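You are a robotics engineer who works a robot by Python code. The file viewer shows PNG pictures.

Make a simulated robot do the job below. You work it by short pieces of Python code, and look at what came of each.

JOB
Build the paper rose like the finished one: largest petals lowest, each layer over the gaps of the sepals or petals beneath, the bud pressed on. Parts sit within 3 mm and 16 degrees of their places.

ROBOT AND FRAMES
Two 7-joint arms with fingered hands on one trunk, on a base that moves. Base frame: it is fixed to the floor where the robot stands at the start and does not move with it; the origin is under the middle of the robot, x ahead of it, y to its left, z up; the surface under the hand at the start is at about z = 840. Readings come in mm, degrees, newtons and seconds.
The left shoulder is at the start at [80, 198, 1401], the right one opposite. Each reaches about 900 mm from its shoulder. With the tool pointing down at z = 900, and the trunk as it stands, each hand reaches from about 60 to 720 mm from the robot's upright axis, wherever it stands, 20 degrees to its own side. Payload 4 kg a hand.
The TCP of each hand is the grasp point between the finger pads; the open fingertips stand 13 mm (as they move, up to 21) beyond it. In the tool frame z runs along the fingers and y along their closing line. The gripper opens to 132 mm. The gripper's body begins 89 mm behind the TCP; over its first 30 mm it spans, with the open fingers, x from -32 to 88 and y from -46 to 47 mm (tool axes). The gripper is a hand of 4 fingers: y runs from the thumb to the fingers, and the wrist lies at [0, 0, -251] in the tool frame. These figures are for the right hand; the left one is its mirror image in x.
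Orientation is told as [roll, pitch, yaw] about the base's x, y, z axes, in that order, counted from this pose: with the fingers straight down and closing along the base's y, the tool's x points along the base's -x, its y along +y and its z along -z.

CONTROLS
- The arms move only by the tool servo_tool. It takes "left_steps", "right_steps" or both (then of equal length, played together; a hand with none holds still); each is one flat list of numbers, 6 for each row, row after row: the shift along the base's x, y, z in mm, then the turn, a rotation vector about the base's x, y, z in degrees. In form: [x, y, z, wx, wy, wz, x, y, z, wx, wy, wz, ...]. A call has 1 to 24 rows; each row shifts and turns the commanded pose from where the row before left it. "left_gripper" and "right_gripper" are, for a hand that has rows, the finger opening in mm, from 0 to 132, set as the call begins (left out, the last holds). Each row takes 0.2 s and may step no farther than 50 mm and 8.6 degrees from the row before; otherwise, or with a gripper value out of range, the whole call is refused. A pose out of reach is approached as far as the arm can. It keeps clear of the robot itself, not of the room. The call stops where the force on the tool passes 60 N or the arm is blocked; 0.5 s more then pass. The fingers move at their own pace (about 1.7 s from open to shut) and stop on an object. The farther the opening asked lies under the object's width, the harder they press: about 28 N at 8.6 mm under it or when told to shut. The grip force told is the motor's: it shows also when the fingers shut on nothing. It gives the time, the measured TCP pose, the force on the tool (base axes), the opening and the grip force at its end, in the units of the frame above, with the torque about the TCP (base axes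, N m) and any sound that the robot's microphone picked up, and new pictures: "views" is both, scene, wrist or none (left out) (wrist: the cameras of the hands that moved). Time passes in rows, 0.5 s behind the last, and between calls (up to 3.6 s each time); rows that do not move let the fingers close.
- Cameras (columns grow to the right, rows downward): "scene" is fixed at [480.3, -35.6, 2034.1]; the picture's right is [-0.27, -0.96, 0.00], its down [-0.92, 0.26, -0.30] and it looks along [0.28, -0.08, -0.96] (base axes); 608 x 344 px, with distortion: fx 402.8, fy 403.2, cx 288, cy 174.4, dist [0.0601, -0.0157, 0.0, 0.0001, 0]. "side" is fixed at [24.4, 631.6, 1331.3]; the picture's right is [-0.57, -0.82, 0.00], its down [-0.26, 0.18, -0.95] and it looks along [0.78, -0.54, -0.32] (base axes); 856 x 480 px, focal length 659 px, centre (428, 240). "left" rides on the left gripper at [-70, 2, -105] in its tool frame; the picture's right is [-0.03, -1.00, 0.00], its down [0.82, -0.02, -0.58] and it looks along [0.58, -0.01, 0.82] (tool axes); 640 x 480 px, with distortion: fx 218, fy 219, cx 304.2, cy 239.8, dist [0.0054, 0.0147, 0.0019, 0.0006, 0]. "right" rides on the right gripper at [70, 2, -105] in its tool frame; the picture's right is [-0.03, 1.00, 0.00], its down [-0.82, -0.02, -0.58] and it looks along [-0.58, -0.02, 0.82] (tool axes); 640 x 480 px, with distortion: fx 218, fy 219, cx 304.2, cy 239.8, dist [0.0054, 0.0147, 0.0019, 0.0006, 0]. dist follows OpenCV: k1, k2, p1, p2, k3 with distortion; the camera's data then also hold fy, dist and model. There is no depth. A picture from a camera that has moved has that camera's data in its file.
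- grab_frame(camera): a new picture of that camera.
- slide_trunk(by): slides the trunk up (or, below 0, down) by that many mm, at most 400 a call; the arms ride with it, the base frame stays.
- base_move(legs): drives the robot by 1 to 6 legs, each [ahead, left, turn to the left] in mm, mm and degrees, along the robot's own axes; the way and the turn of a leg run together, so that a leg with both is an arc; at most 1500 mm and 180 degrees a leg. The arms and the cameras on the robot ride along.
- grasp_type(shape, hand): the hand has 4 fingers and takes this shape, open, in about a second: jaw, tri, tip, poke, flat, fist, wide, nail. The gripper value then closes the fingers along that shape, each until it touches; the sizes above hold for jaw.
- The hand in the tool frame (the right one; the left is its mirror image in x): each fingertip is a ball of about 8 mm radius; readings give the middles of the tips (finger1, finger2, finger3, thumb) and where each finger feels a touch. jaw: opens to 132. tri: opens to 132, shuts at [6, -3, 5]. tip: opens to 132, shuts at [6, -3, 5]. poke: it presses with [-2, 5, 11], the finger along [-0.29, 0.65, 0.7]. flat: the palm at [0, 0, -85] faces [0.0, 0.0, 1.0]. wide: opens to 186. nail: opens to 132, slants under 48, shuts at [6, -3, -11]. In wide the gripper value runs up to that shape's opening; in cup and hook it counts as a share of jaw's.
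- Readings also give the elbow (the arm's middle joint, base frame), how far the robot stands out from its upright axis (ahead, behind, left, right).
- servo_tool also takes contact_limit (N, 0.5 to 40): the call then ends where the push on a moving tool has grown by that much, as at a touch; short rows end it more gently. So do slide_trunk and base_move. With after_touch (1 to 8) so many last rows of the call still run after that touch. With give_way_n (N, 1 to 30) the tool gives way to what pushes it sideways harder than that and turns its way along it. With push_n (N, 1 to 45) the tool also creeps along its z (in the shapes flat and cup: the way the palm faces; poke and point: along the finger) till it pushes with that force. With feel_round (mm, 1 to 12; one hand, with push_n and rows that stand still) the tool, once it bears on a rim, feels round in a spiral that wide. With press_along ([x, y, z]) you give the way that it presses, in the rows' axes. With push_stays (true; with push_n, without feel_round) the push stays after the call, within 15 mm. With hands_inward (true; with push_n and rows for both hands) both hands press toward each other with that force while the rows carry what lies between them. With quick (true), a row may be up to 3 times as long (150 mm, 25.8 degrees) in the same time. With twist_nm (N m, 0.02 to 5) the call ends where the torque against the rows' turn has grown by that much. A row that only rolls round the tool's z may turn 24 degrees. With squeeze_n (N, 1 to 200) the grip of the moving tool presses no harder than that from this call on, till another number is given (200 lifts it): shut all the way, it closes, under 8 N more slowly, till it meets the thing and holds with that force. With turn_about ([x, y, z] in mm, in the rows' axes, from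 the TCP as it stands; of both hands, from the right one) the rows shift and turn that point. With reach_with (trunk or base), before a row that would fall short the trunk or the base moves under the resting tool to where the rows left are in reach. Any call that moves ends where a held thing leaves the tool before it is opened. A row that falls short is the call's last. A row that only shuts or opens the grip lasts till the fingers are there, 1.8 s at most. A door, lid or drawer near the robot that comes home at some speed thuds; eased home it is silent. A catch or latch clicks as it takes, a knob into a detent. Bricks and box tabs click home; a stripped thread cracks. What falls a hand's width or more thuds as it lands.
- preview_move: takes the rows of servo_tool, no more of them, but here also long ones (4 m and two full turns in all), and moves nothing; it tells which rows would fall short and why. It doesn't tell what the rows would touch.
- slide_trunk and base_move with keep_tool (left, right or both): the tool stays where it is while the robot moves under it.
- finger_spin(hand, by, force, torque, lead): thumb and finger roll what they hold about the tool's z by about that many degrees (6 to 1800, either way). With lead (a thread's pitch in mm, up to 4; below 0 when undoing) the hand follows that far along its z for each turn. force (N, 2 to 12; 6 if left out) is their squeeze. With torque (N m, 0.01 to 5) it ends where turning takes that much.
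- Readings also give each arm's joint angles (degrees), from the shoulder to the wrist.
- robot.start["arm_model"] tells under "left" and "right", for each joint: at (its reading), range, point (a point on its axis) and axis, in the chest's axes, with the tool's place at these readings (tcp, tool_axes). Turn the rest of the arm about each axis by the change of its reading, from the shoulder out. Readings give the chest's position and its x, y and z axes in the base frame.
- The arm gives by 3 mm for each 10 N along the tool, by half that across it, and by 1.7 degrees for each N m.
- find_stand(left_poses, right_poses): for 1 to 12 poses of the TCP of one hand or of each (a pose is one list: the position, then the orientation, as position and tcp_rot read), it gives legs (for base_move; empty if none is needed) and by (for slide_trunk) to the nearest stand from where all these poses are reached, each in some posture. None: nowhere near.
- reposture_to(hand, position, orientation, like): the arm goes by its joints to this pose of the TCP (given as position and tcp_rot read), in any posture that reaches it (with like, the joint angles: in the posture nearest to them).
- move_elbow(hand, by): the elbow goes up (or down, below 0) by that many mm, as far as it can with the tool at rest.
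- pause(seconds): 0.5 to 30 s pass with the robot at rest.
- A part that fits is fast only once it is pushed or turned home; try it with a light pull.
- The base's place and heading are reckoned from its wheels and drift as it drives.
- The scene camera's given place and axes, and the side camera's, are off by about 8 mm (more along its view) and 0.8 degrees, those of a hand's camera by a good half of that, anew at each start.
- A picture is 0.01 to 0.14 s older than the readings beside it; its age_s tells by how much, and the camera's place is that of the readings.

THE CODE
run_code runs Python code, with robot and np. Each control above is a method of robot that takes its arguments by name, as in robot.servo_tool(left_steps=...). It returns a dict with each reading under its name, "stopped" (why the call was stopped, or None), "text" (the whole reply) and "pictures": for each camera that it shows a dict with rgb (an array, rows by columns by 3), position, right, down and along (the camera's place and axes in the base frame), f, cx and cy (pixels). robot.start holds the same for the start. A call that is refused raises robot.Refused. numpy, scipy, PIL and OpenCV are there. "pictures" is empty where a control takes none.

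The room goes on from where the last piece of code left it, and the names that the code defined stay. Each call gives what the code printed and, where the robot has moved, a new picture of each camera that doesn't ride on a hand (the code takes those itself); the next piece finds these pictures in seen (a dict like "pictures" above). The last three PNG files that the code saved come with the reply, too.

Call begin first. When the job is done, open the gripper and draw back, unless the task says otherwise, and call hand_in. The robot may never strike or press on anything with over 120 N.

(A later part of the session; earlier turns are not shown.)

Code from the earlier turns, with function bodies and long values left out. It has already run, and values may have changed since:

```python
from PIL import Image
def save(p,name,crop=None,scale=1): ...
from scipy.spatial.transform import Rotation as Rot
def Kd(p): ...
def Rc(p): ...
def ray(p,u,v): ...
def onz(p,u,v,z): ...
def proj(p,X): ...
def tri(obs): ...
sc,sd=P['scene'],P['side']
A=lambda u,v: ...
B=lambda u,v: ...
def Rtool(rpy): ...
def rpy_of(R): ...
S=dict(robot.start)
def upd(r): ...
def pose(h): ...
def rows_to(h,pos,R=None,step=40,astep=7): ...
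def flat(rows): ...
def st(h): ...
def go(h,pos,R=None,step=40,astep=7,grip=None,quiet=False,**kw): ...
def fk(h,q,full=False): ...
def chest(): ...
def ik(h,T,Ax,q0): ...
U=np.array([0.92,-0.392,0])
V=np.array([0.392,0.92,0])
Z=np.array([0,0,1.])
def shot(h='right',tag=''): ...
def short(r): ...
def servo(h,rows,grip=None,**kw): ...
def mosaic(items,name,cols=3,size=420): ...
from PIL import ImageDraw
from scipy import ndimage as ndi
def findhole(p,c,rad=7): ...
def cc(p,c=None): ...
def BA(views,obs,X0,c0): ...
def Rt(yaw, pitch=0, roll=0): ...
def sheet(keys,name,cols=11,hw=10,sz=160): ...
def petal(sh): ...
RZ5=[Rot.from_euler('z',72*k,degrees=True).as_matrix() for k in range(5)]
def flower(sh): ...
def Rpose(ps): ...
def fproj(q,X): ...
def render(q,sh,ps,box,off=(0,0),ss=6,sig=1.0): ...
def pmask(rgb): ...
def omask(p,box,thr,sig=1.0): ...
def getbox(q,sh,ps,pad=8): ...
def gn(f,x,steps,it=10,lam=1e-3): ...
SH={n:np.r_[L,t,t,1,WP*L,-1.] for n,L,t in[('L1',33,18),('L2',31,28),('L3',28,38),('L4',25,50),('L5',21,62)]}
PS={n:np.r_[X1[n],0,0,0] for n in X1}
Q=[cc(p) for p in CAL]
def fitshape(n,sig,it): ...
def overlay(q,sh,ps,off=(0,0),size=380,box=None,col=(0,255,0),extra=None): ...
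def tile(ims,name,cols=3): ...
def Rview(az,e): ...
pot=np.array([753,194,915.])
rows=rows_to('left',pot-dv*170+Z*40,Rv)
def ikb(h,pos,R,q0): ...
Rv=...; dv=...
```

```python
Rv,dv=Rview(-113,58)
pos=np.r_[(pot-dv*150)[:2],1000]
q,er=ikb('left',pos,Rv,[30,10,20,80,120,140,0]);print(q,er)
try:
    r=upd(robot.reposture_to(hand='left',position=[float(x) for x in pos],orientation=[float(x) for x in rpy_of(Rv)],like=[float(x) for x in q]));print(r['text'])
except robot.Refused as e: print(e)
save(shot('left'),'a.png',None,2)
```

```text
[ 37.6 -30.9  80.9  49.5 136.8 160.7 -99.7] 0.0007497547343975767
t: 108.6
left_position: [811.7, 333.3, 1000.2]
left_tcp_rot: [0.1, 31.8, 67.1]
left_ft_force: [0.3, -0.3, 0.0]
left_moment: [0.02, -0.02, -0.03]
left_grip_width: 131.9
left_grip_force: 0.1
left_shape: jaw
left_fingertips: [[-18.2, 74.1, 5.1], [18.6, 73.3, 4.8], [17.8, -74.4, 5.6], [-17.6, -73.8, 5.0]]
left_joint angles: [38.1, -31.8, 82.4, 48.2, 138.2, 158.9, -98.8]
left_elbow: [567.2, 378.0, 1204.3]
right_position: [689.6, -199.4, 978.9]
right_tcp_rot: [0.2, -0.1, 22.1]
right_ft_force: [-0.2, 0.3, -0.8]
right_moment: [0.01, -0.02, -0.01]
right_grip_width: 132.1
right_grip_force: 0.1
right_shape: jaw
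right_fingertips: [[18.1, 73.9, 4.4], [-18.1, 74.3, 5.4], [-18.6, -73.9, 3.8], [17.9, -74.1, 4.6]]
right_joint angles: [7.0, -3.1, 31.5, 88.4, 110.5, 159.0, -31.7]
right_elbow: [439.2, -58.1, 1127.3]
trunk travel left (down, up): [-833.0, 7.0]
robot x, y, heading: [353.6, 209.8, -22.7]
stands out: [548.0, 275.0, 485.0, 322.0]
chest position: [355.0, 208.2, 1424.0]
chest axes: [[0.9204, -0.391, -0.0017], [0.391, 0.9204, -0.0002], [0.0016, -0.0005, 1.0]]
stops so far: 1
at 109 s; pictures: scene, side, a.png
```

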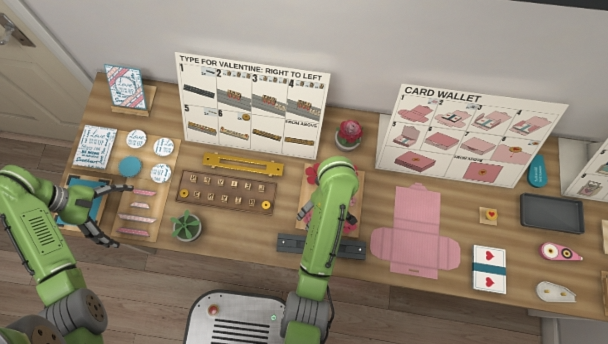

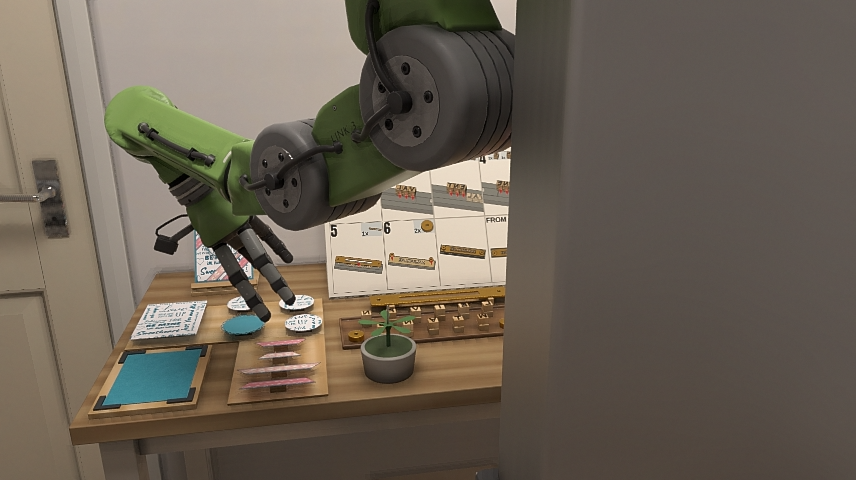

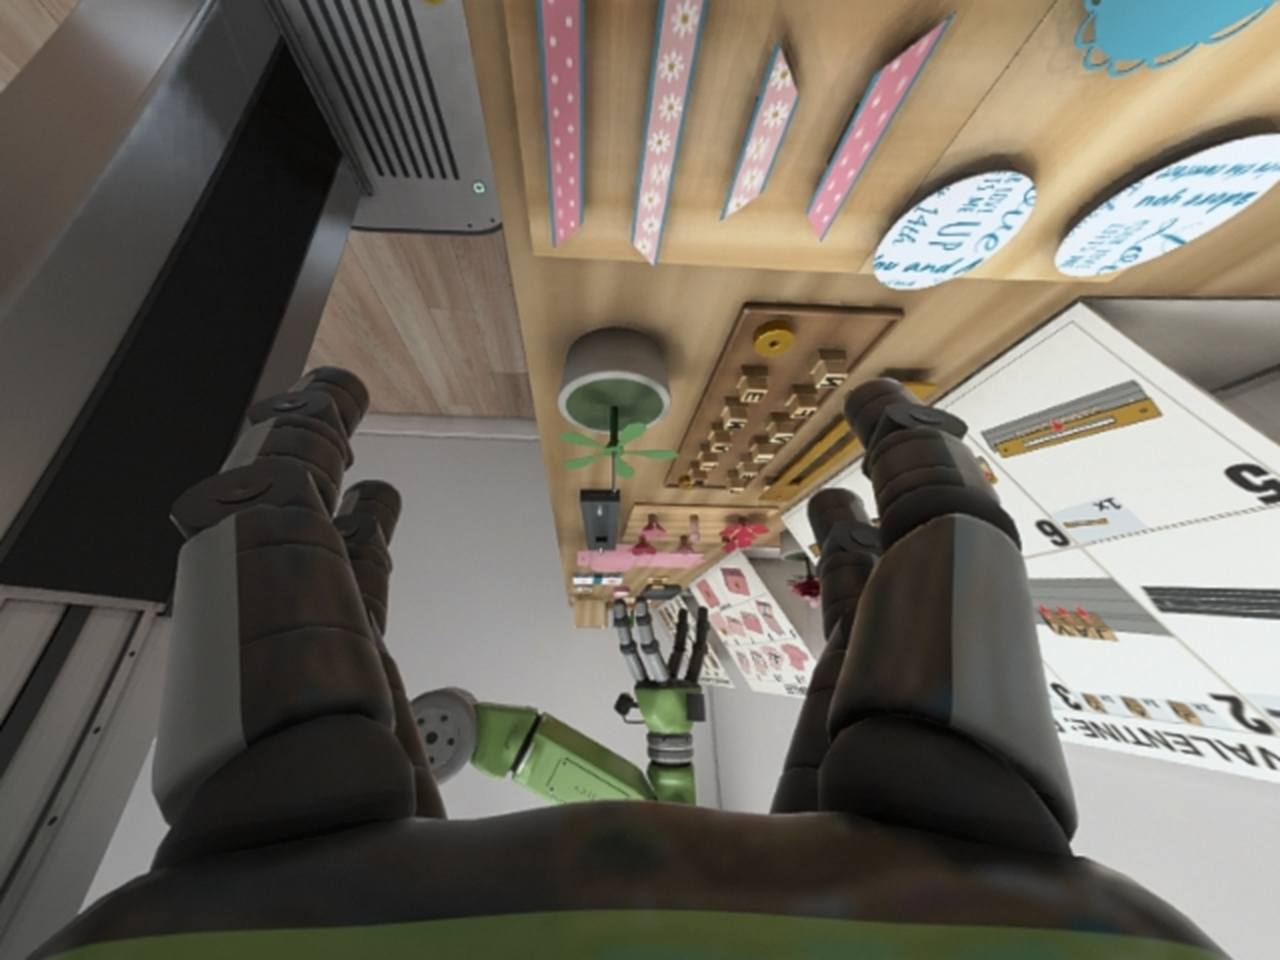

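```python
go('right',[700,0,995],Rt(0))
PV=[]
for pos,a in [((750,185,990),(-23,0,0)),((750,185,975),(22,0,0)),((750,190,975),(67,0,0)),((750,190,975),(112,0,0)),((755,185,975),(0,-20,0)),((775,175,975),(-23,0,0)),((752,180,980),(-60,0,0))]:
    go('right',pos,Rt(*a),step=25); upd(robot.pause(seconds=0.5)); PV.append(shot()); print(S['right_joint angles'])
pl=shot('left')
ims=[]
for p in PV+[pl]:
    q=cc(p);c_=proj(q,pot+[0,0,5])[0];x0,y0=int(c_[0])-80,int(c_[1])-80;p['crop']=(x0,y0)
    ims.append(Image.fromarray(p['rgb']).crop((x0,y0,x0+160,y0+160)).resize((480,480),Image.BICUBIC))
tile(ims,'a.png',4)
```

```text
right pos [699.8   1.  996.8] rot [-0.2  0.2  0.1] F [0.3 0.3 0.4] w 132.1 gf 0.1 stop None
right pos [750.6 184.1 988. ] rot [  0.   -0.2 -23. ] F [-0.6 -0.5 -0.7] w 132.1 gf 0.0 stop None
[-48.3, 12.7, 17.5, 87.0, 109.9, 159.2, 68.3]
right pos [748.9 184.7 976.4] rot [-0.1  0.5 21.9] F [0.4 0.5 0.5] w 132.1 gf 0.0 stop None
[-48.5, 10.1, 22.2, 81.8, 116.3, 152.0, 30.2]
right pos [751.5 189.7 975.4] rot [ 0.5 -0.5 67.2] F [ 0.  -0.1 -0.7] w 132.1 gf 0.1 stop None
[-48.5, 7.2, 28.7, 76.7, 121.0, 147.3, -10.9]
right pos [750.6 190.7 974. ] rot [ -0.1   0.  112.2] F [-0.4 -0.4  0.2] w 132.1 gf 0.0 stop None
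[-49.0, 3.3, 36.3, 71.4, 123.2, 143.7, -52.9]
right pos [754.  185.3 976.4] rot [  0.  -19.6  -0.3] F [ 0.2 -0.2 -0.1] w 132.1 gf 0.1 stop None
[-53.7, -0.7, 17.7, 100.0, 126.6, 124.1, 74.2]
right pos [775.1 175.8 974.5] rot [ -0.2   0.  -23.2] F [-0.5 -0.6  0.7] w 132.1 gf 0.1 stop None
[-46.0, 14.3, 19.2, 79.2, 119.5, 148.0, 75.7]
right pos [751.2 179.5 979.3] rot [  0.1   0.2 -60.1] F [-0.1  0.7  0.9] w 132.1 gf 0.0 stop None
[-47.5, 12.2, 17.3, 86.4, 113.4, 155.8, 107.7]
at 129 s; pictures: scene, side, a.png
```

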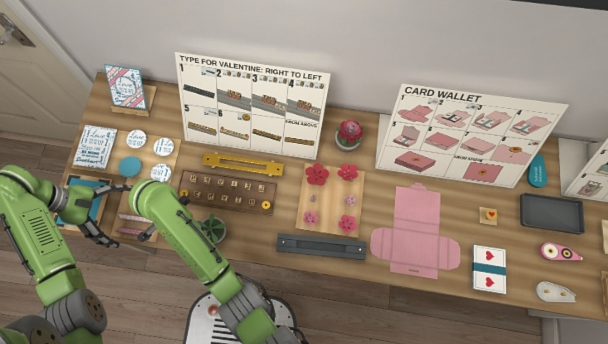

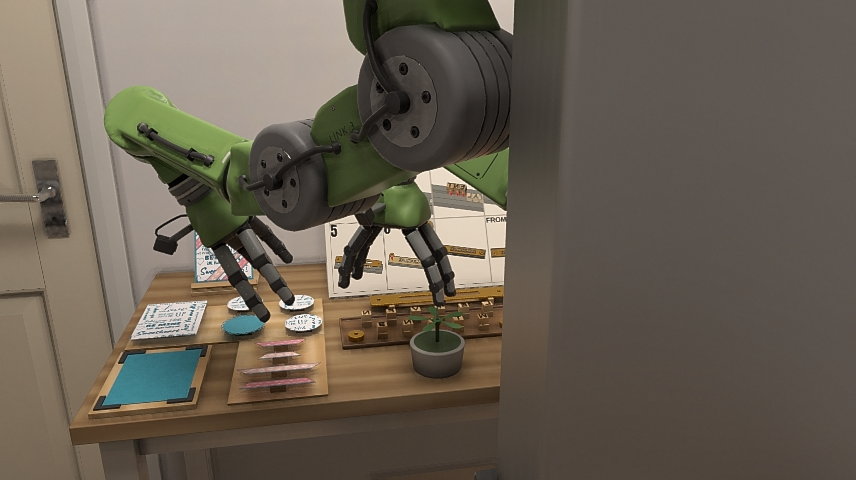

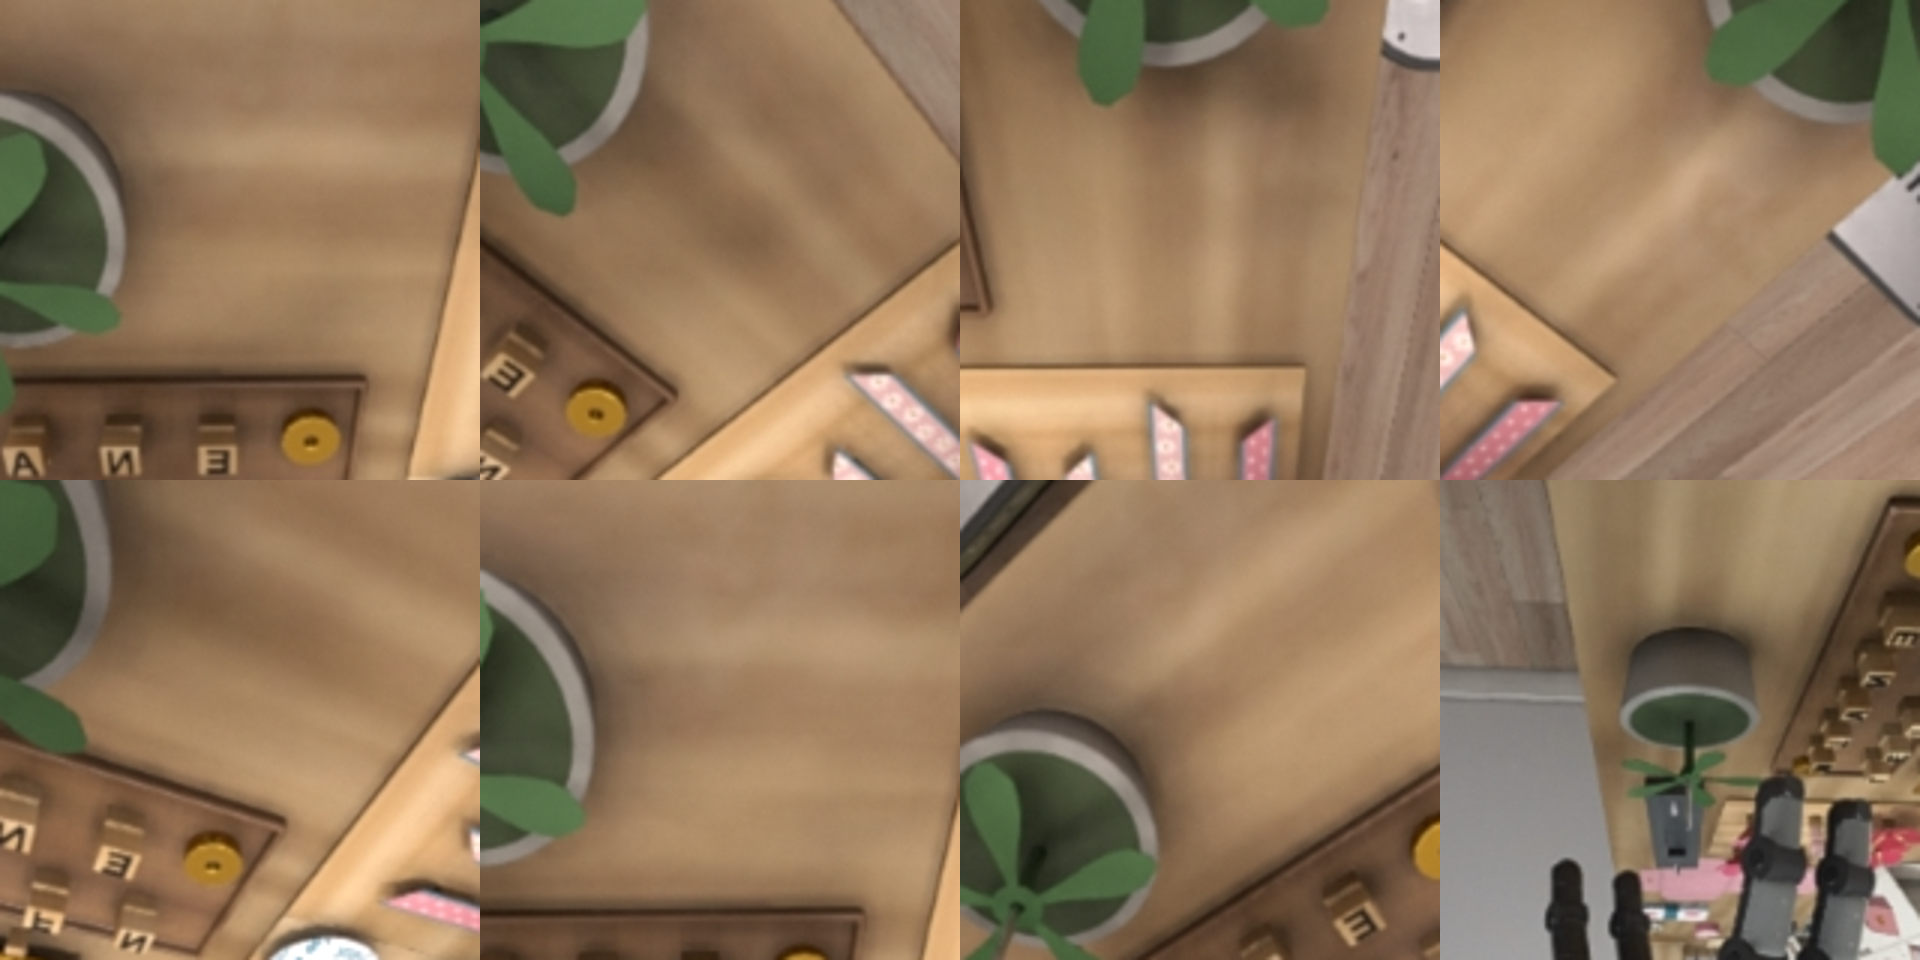

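```python
print(S['text'][-500:])
s1=shot('side');upd(robot.pause(seconds=3));s2=shot('side')
tile([Image.fromarray(p['rgb']).crop((340,280,500,400)).resize((640,480),Image.BICUBIC) for p in (sd,s1,s2)],'b.png')
x=onz(cc(PV[6]),PV[6]['crop'][0]+(1018-960)/3,PV[6]['crop'][1]+(905-480)/3,917);print(x)
pot=x
ims=[]
for p in PV+[pl]:
    q=cc(p);c_=proj(q,pot+[0,0,5])[0];x0,y0=int(c_[0])-80,int(c_[1])-80;p['crop']=(x0,y0)
    ims.append(Image.fromarray(p['rgb']).crop((x0,y0,x0+160,y0+160)).resize((480,480),Image.BICUBIC))
tile(ims,'a.png',4)
```

```text
force: 0.1
right_shape: jaw
right_fingertips: [[18.1, 73.9, 4.4], [-18.1, 74.3, 5.4], [-18.6, -73.9, 3.8], [17.9, -74.1, 4.6]]
right_joint angles: [-47.5, 12.2, 17.3, 86.4, 113.4, 155.8, 107.7]
right_elbow: [485.9, 57.3, 1130.0]
trunk travel left (down, up): [-834.0, 6.0]
robot x, y, heading: [353.6, 209.8, -22.7]
stands out: [457.0, 275.0, 486.0, 292.0]
chest position: [355.2, 209.9, 1424.5]
chest axes: [[0.9204, -0.391, -0.0015], [0.391, 0.9204, -0.0013], [0.0019, 0.0006, 1.0]]
stops so far: 1
[730.7 121.1 917. ]
at 132 s; pictures: scene, side, b.png, a.png
```

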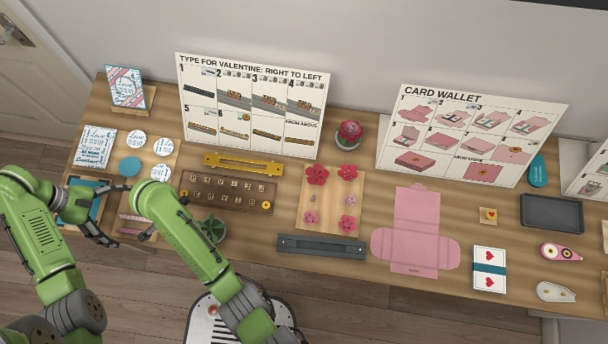

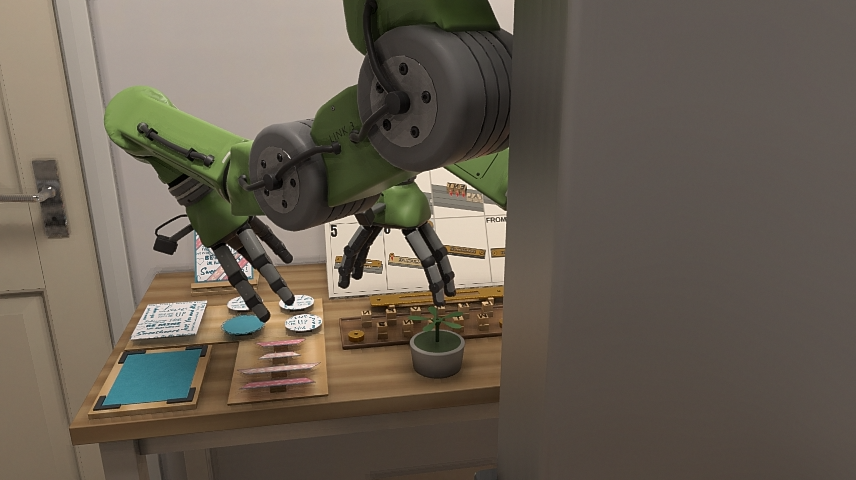

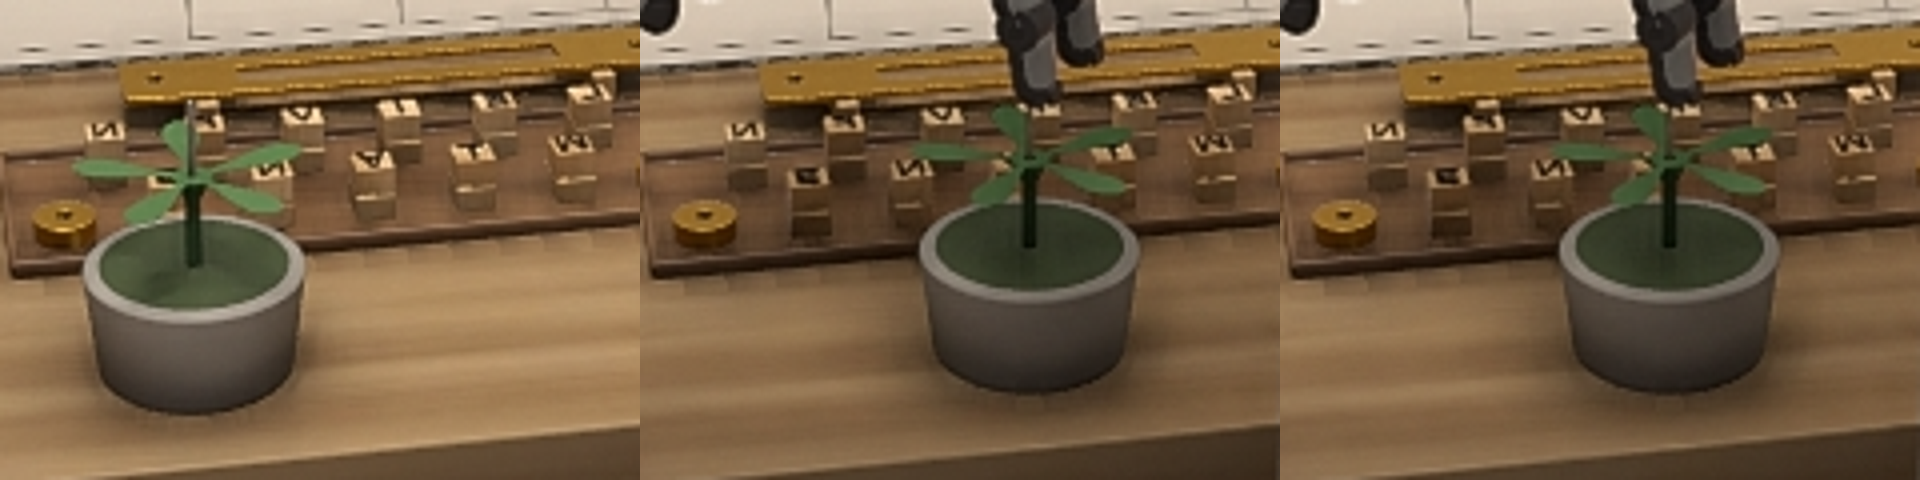

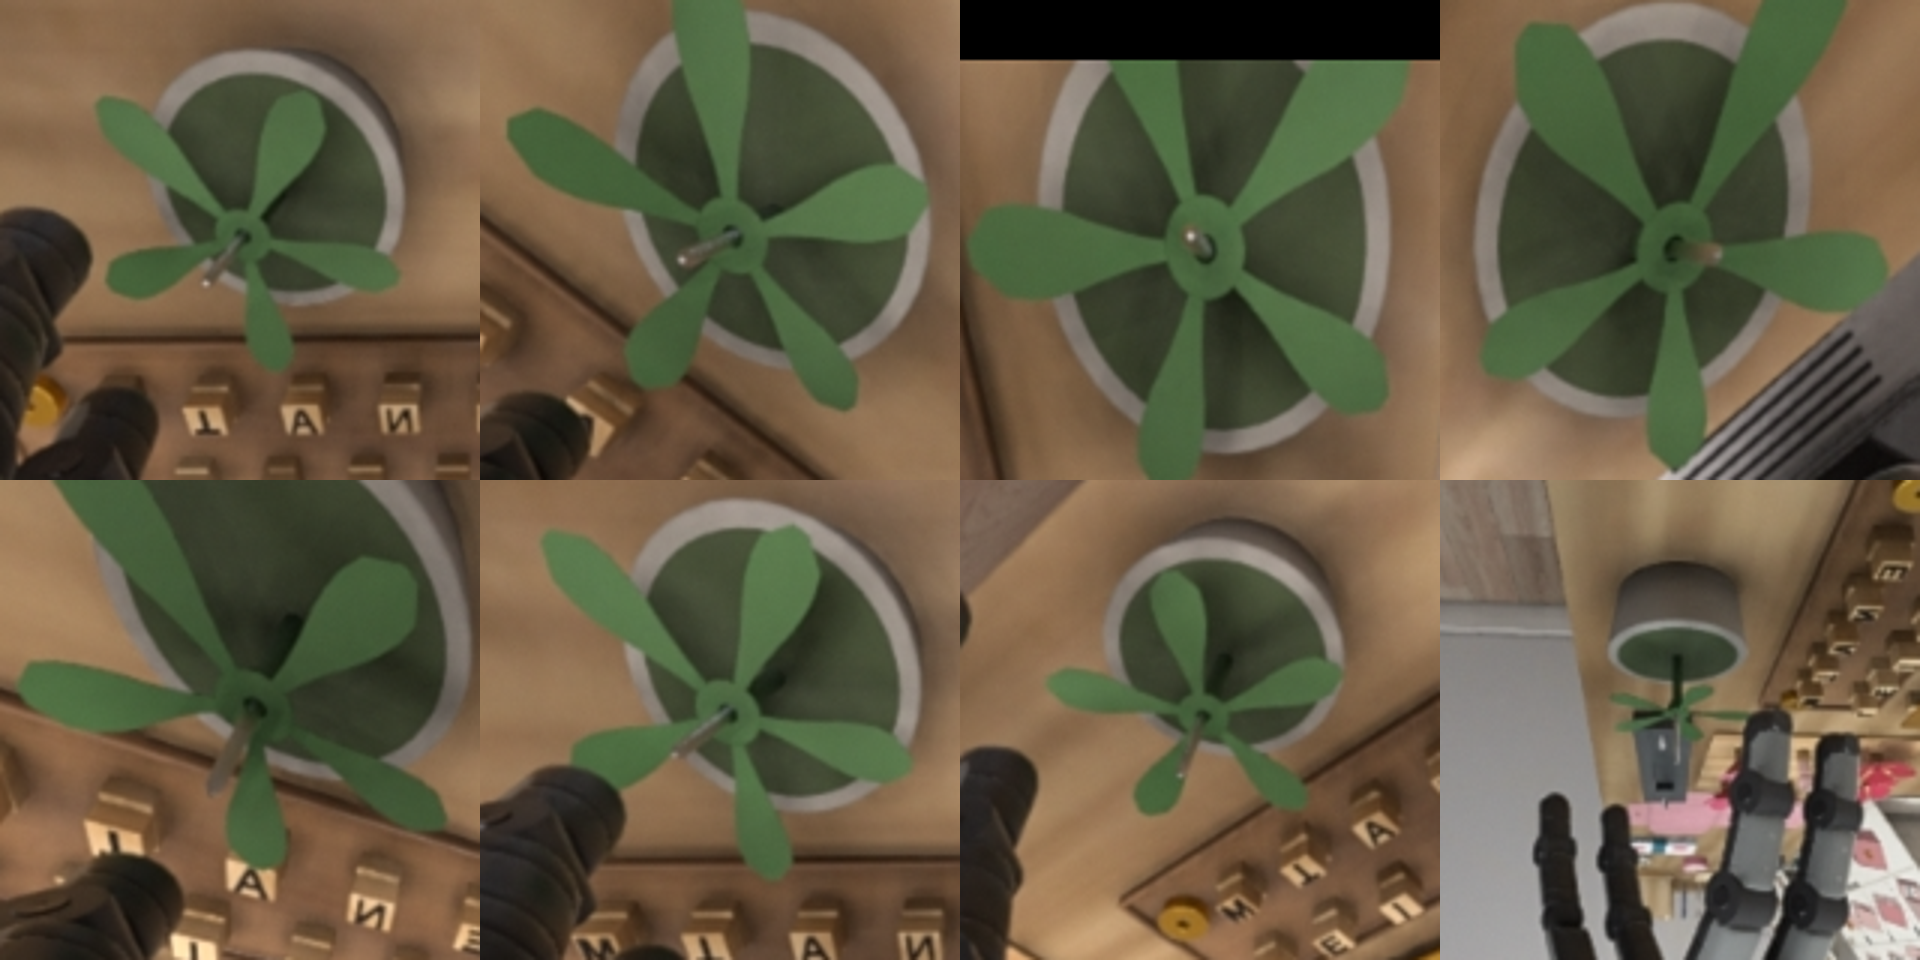

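```python
def mo(i,u,v,L=PV,cols=4): 
    p=L[i];return (cc(p),p['crop'][0]+(u-(i%cols)*480+.5)/3-.5,p['crop'][1]+(v-(i//cols)*480+.5)/3-.5)
hubs=[(243,236),(731,236),(1206,247),(1674,246),(253,709),(728,712),(1204,716)]
tips=[(207,281),(684,260),(1190,235),(1716,253),(215,789),(677,752),(1181,775)]
HUBC,e=tri([mo(i,*a) for i,a in enumerate(hubs)]);print(HUBC,e)
TIP,e=tri([mo(i,*a) for i,a in enumerate(tips)]);print(TIP,e)
for i,l in {0:[(100,98),(306,91),(398,275),(280,371),(108,284)],6:[(1168,572),(1342,672),(1303,806),(1147,812),(1047,683)],5:[(546,533),(794,527),(911,767),(777,878)],1:[(508,123),(928,197),(851,407),(650,388)]}.items():
    h=onz(*mo(i,*hubs[i]),HUBC[2])
    for dz in(0,4):
        d=np.array([onz(*mo(i,*a),HUBC[2]+dz)-h for a in l]);print(i,dz,np.hypot(d[:,0],d[:,1]),np.degrees(np.arctan2(d[:,1],d[:,0]))%72)
```

```text
[730.2 121.5 917.9] [1.1, 0.1, 0.2, 0.9, 0.8, 0.6, 0.6]
[730.2 121.5 946.2] [1.4, 0.2, 0.8, 0.8, 1.6, 0.5, 1.0]
0 0 [44.2 43.7 43.6 44.7 44.3] [48.2 50.3 49.  49.2 47.8]
0 4 [43.6 44.9 43.7 42.2 41.3] [45.3 49.8 51.6 51.4 46.3]
6 0 [43.6 43.7 44.2 43.9 44.5] [49.6 47.  48.  48.6 49. ]
6 4 [45.  44.6 41.9 40.2 43.1] [48.  49.5 51.4 48.1 45.5]
5 0 [43.9 43.1 43.9 44.4] [48.5 50.3 47.1 48.9]
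5 4 [42.7 43.9 44.1 42.3] [45.8 49.1 49.1 51.3]
1 0 [43.7 44.1 44.1 43.5] [47.3 47.2 48.7 52. ]
1 4 [41.7 44.5 43.2 41.1] [45.8 47.6 50.6 53. ]
at 132 s; pictures: none, as the robot has not moved
```

```python
SEP=48.8
mb,e=tri([(Q[0],549/2,730/2),(Q[14],283,790-480),(Q[13],1562-1280,350)]);print(mb,e,mb@U,mb@V)
go('right',[720,60,1000],Rt(-23))
go('right',[760,-270,1010],Rt(-23))
MV=[]
base=np.r_[mb[:2],0]
go('right',base-U*110+Z*990,Rt(-23),grip=110);MV.append(shot())
go('right',base-U*60+Z*1005,Rt(-23),grip=90);MV.append(shot())
go('right',base-U*130+Z*1010,Rt(60))
go('right',base-U*130+Z*1010,Rt(140))
go('right',base-U*75+V*10+Z*1005,Rt(140));MV.append(shot());print(S['right_joint angles'])
go('right',base-U*150+Z*1005,Rt(60))
go('right',base-U*150+Z*990,Rt(-23))
go('right',base-U*75+Z*930,Rt(-23,-35),grip=120);MV.append(shot())
ims=[]
for p in MV:
    c_=proj(cc(p),mb-[0,0,25])[0];x0,y0=int(c_[0])-80,int(c_[1])-80
    ims.append(Image.fromarray(p['rgb']).crop((x0,y0,x0+160,y0+160)).resize((640,640),Image.BICUBIC).rotate(180))
tile(ims,'a.png',2)
```

```text
[ 898.7 -353.   963.2] [0.5, 1.5, 2.0] 965.1700340383738 27.57203685320617
right pos [ 719.8   59.3 1000.3] rot [ -0.2  -0.4 -23.4] F [ 0.  -0.5 -0.1] w 132.1 gf 0.2 stop None
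right pos [ 758.8 -271.7 1011.5] rot [  0.4   0.1 -22.9] F [ 0.4 -0.2 -0.6] w 132.1 gf 0.0 stop None
right pos [ 799.7 -307.   988.7] rot [ -0.4   0.1 -22.9] F [-1.1  0.4  0. ] w 107.1 gf 0.1 stop None
right pos [ 842.4 -330.1 1004.9] rot [  0.1   0.2 -23. ] F [-0.5  0.2 -0.4] w 90.1 gf 0.0 stop None
right pos [ 780.6 -303.1 1010.4] rot [ 0.2 -0.1 60. ] F [-0.6  0.3 -0.7] w 87.2 gf 0.0 stop None
right pos [ 778.8 -301.6 1010.7] rot [  0.   -0.1 140.2] F [0.  0.1 0.4] w 87.2 gf 0.1 stop None
right pos [ 833.2 -314.6 1004.3] rot [  0.   -0.4 140.1] F [-0.5  0.6 -0.7] w 87.2 gf 0.1 stop None
[9.7, 34.5, 36.3, 28.1, 137.4, 123.0, -125.5]
right pos [ 761.4 -293.7 1006.1] rot [-0.2  0.4 59.9] F [-1.4  0.7  0.8] w 87.2 gf 0.2 stop None
right pos [ 759.7 -293.6  991.9] rot [  0.3   0.1 -23. ] F [-0.1 -0.5 -0.6] w 87.2 gf 0.0 stop None
right pos [ 830.  -324.1  929.6] rot [  0.  -34.7 -23.2] F [-0.1  0.8 -0.2] w 119.1 gf 0.0 stop None
at 153 s; pictures: scene, side, a.png
```

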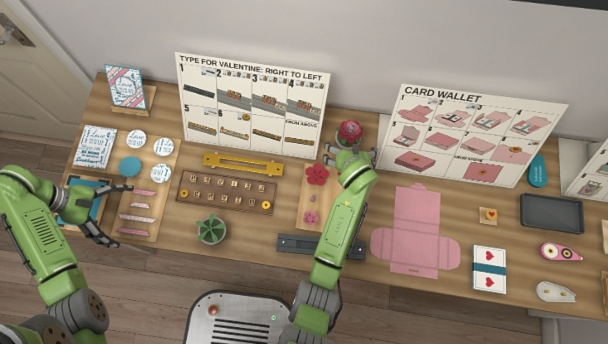

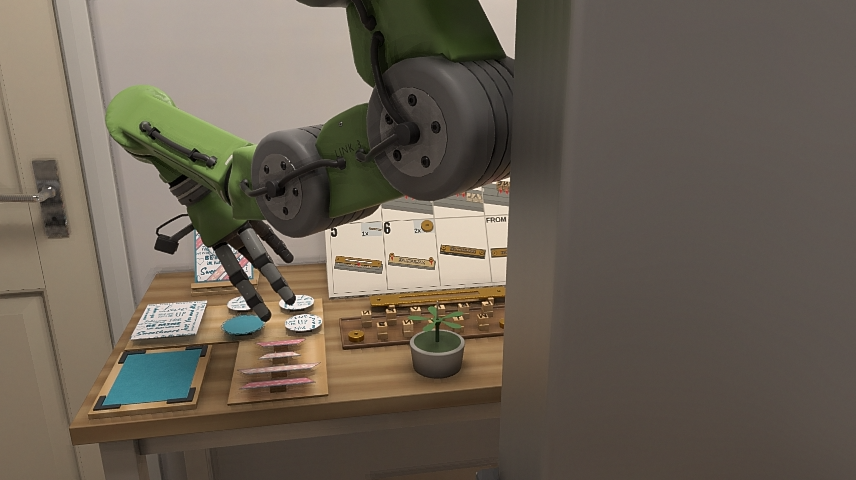

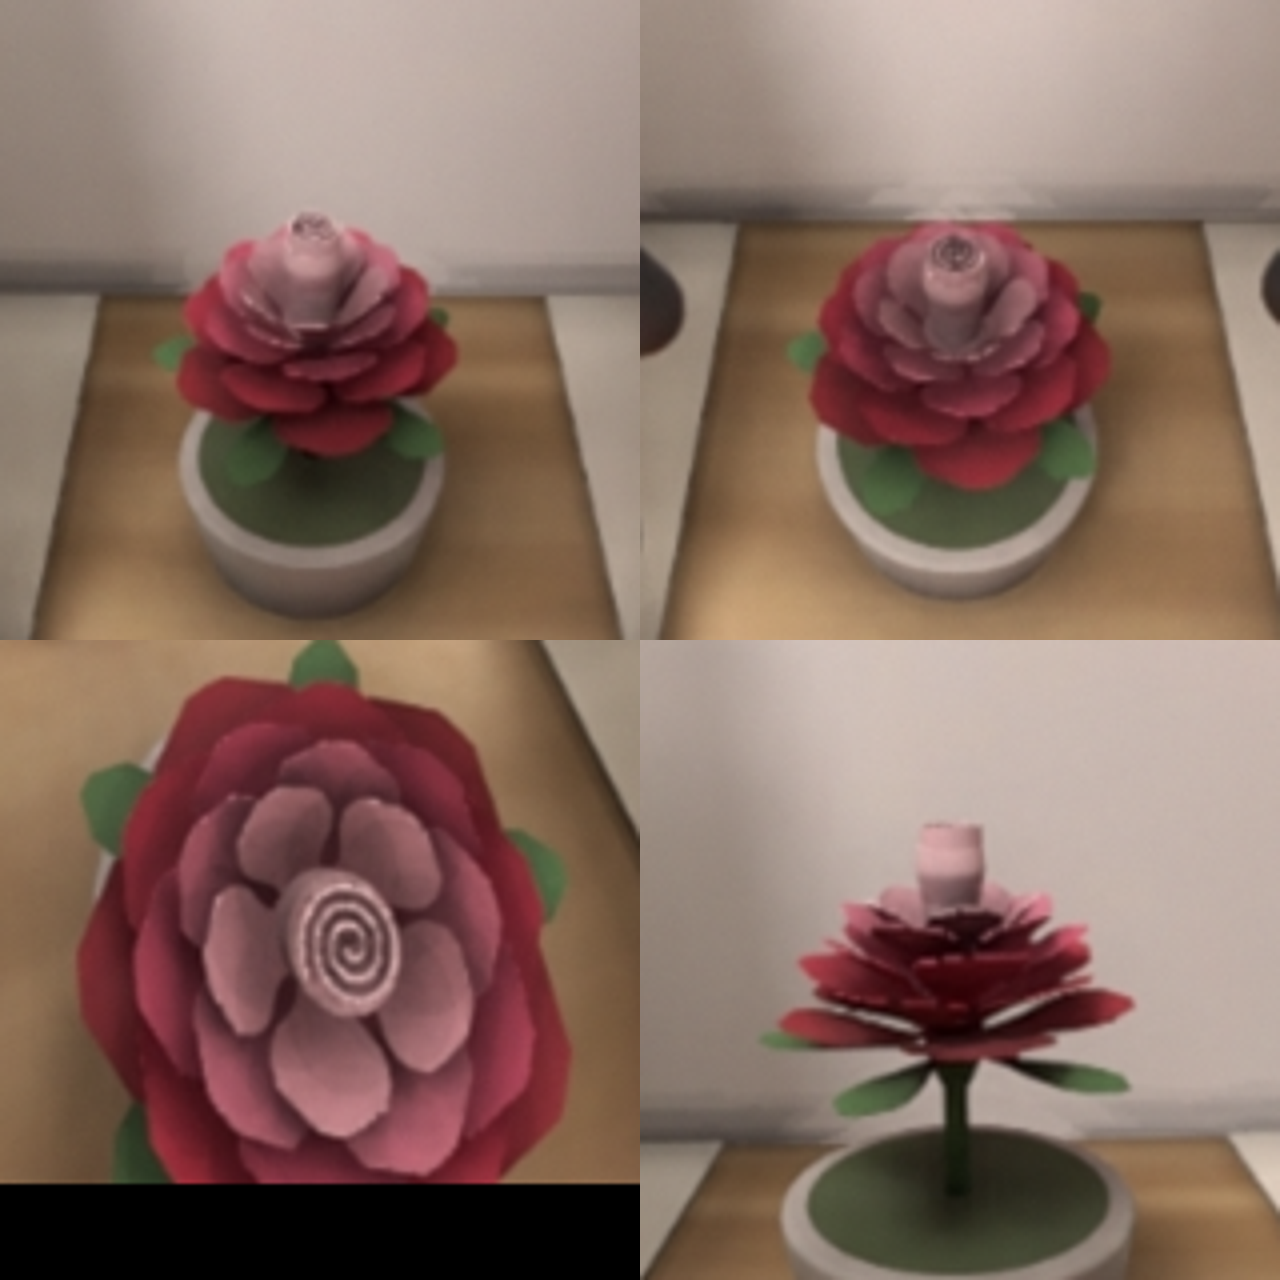

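```python
go('right',base-U*150+Z*960,Rt(-23),grip=132)
MQ=[cc(p) for p in MV]
def mm(i,u,v):
    q=MQ[i];c_=proj(q,mb-[0,0,25])[0];x0,y0=int(c_[0])-80,int(c_[1])-80
    return (q,x0+(640-(u-(i%2)*640)-.5)/4-.5,y0+(640-(v-(i//2)*640)-.5)/4-.5)
MT,e=tri([mm(0,312,226),mm(1,954,251),mm(2,350,945),mm(3,951,824)]);print('bud top',MT,e)
d=np.array([onz(*mm(2,*a),917.9)-MT for a in[(325,640),(84,785),(565,875)]]);print(np.degrees(np.arctan2(d[:,1],d[:,0]))%72,np.hypot(d[:,0],d[:,1]))
msep=np.mean(np.degrees(np.arctan2(d[:,1],d[:,0]))%72)
LN=['L1','L2','L3','L4','L5']
def stack(xy,z0,h,sep): return [np.r_[xy,z0+h*(k+1),0,0,sep+36*(k+1)] for k in range(5)]
def stackim(q,pss,size=640,off=(0,0),hw=70):
    c_=proj(q,pss[len(pss)//2][:3])[0];x0,y0=int(c_[0])-hw,int(c_[1])-hw
    im=Image.fromarray(q['rgb']).crop((x0,y0,x0+2*hw,y0+2*hw)).resize((size,size),Image.BICUBIC);D=ImageDraw.Draw(im)
    for n,ps,col in zip(LN,pss,[(0,255,0),(0,255,255),(255,255,0),(0,0,255),(255,255,255)]):
        for g in (fproj(q,flower(SH[n])@Rpose(ps).T+ps[:3])+off-[x0,y0]+.5)*size/2/hw:
            D.line([tuple(a) for a in np.r_[g[4:,0],g[:3:-1,-1]]],fill=col)
    return im
tile([stackim(q,stack(MT[:2],917.9,4,msep)).rotate(180) for q in MQ],'a.png',2)
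```

```text
right pos [ 761.2 -294.2  959.8] rot [ -0.4  -0.6 -23. ] F [ 0.  -0.2 -0.2] w 131.5 gf 0.0 stop None
bud top [ 897.  -351.2  965.8] [0.6, 0.9, 1.4, 0.9]
[56.1 56.9 56.6] [44.3 43.4 46. ]
at 155 s; pictures: scene, side, a.png
```

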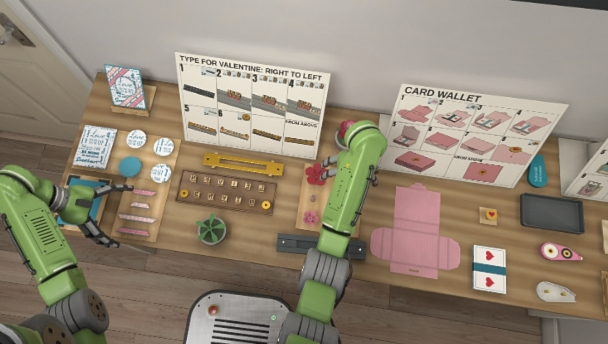

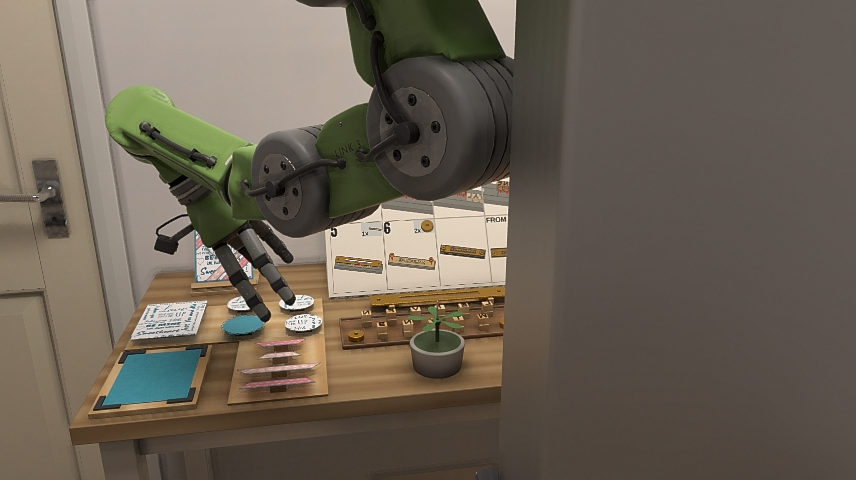

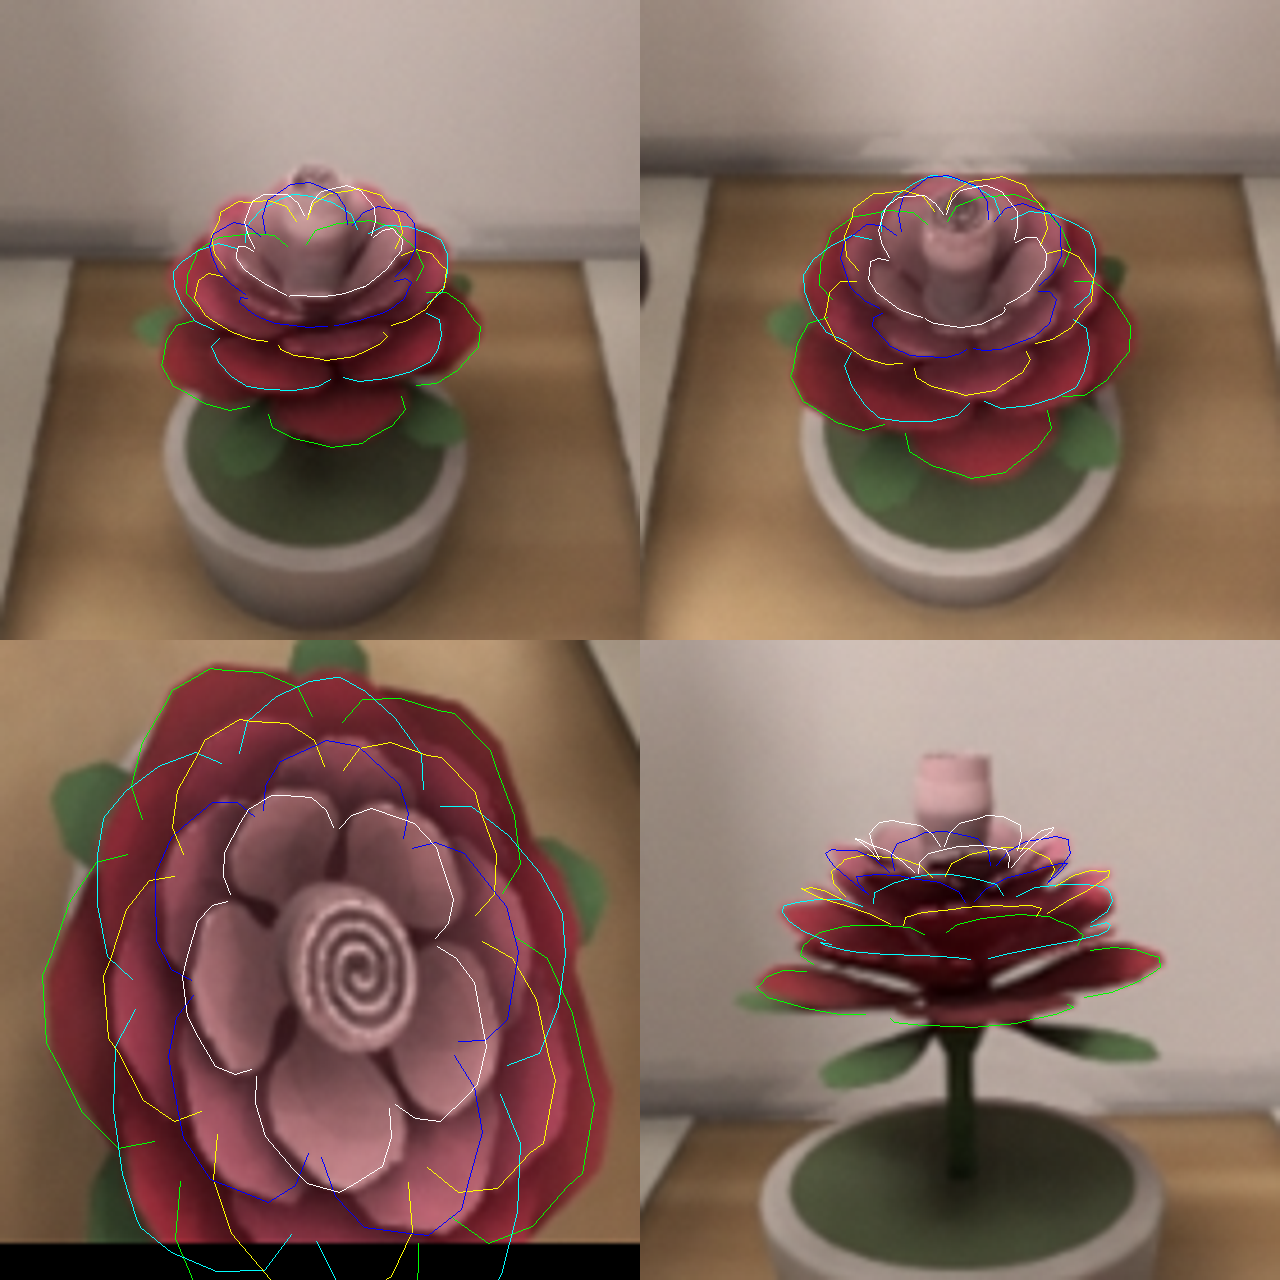

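```python
def dense(sh,k=8):
    g=petal(sh);g=ndi.zoom(g,(k,k,1),order=1).reshape(-1,3)
    return np.concatenate([g@R.T for R in RZ5])
DEN={n:dense(SH[n]) for n in LN}
def contacts(n,phi,zc,xo=0,xs=(18,-18)):
    # flower frame turned so that a petal points phi deg from +y ; balls at height zc over the hub top
    Pn=DEN[n]@Rot.from_euler('z',90+phi,degrees=True).as_matrix().T+[xo,0,0];out=[]
    for s in(1,-1):
        for x in xs:
            d2=64-(Pn[:,0]-x)**2-(Pn[:,2]-zc)**2;ok=d2>0
            y=s*Pn[ok,1]+np.sqrt(d2[ok]);i=y.argmax();C=np.array([x,s*y[i],zc]);out.append((C,Pn[ok][i],(Pn[ok][i]-C)/8))
    return out
for n,zc in dict(L1=6,L2=11.5,L3=13.5,L4=13,L5=13).items():
    for phi in(0,9,18):
        o=contacts(n,phi,zc);print(n,phi,' | '.join(f'y{C[1]:.1f} pz{p[2]:.1f} n{np.round(nn,2).tolist()}' for C,p,nn in o))
```

```text
L1 0 y37.0 pz6.0 n[-0.74, -0.67, -0.0] | y37.0 pz6.0 n[0.74, -0.67, -0.0] | y-40.3 pz6.6 n[-0.04, 1.0, 0.08] | y-40.3 pz6.6 n[0.04, 1.0, 0.08]
L1 9 y34.0 pz5.5 n[0.13, -0.99, -0.06] | y39.5 pz6.4 n[0.6, -0.8, 0.05] | y-38.7 pz6.2 n[-0.19, 0.98, 0.03] | y-41.8 pz6.7 n[0.45, 0.89, 0.09]
L1 18 y36.5 pz5.8 n[-0.1, -0.99, -0.02] | y41.9 pz6.7 n[0.4, -0.91, 0.09] | y-36.5 pz5.8 n[-0.1, 0.99, -0.02] | y-41.9 pz6.7 n[0.4, 0.91, 0.09]
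L2 0 y31.1 pz11.2 n[-0.69, -0.73, -0.04] | y31.1 pz11.2 n[0.69, -0.73, -0.04] | y-35.4 pz12.5 n[-0.31, 0.94, 0.12] | y-35.4 pz12.5 n[0.31, 0.94, 0.12]
L2 9 y30.5 pz11.2 n[-0.14, -0.99, -0.04] | y33.6 pz12.0 n[0.64, -0.77, 0.07] | y-33.9 pz12.1 n[-0.28, 0.96, 0.08] | y-36.5 pz12.6 n[0.42, 0.9, 0.14]
L2 18 y32.3 pz11.8 n[-0.15, -0.99, 0.03] | y35.4 pz12.5 n[0.57, -0.81, 0.12] | y-32.3 pz11.8 n[-0.15, 0.99, 0.03] | y-35.4 pz12.5 n[0.57, 0.81, 0.12]
L3 0 y25.3 pz12.5 n[-0.86, -0.5, -0.12] | y25.3 pz12.5 n[0.86, -0.5, -0.12] | y-31.1 pz15.0 n[-0.49, 0.85, 0.18] | y-31.1 pz15.0 n[0.49, 0.85, 0.18]
L3 9 y27.0 pz13.5 n[-0.16, -0.99, -0.0] | y28.5 pz13.8 n[0.67, -0.74, 0.04] | y-29.7 pz14.7 n[-0.18, 0.97, 0.15] | y-31.0 pz14.9 n[0.46, 0.87, 0.18]
L3 18 y28.7 pz13.9 n[-0.38, -0.92, 0.05] | y30.0 pz14.8 n[0.77, -0.62, 0.16] | y-28.7 pz13.9 n[-0.38, 0.92, 0.05] | y-30.0 pz14.8 n[0.77, 0.62, 0.16]
L4 0 y21.6 pz13.6 n[-0.2, -0.98, 0.07] | y21.6 pz13.6 n[0.2, -0.98, 0.07] | y-25.2 pz14.9 n[-0.56, 0.79, 0.24] | y-25.2 pz14.9 n[0.56, 0.79, 0.24]
L4 9 y23.1 pz13.6 n[-0.49, -0.87, 0.07] | y22.3 pz13.6 n[0.87, -0.49, 0.07] | y-25.0 pz15.0 n[-0.39, 0.89, 0.25] | y-25.1 pz15.0 n[0.7, 0.68, 0.25]
L4 18 y23.9 pz14.3 n[-0.41, -0.9, 0.16] | y23.6 pz14.0 n[0.7, -0.71, 0.13] | y-23.9 pz14.3 n[-0.41, 0.9, 0.16] | y-23.6 pz14.0 n[0.7, 0.71, 0.13]
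L5 0 y16.9 pz13.6 n[-0.63, -0.77, 0.07] | y16.9 pz13.6 n[0.63, -0.77, 0.07] | y-18.5 pz14.8 n[-0.75, 0.62, 0.22] | y-18.5 pz14.8 n[0.75, 0.62, 0.22]
L5 9 y17.5 pz14.1 n[-0.6, -0.79, 0.14] | y15.9 pz13.4 n[0.47, -0.88, 0.05] | y-18.5 pz14.7 n[-0.68, 0.7, 0.22] | y-17.3 pz14.0 n[0.82, 0.56, 0.13]
L5 18 y18.4 pz14.8 n[-0.56, -0.8, 0.22] | y16.4 pz13.4 n[0.88, -0.47, 0.05] | y-18.4 pz14.8 n[-0.56, 0.8, 0.22] | y-16.4 pz13.4 n[0.88, 0.47, 0.05]
at 155 s; pictures: none, as the robot has not moved
```

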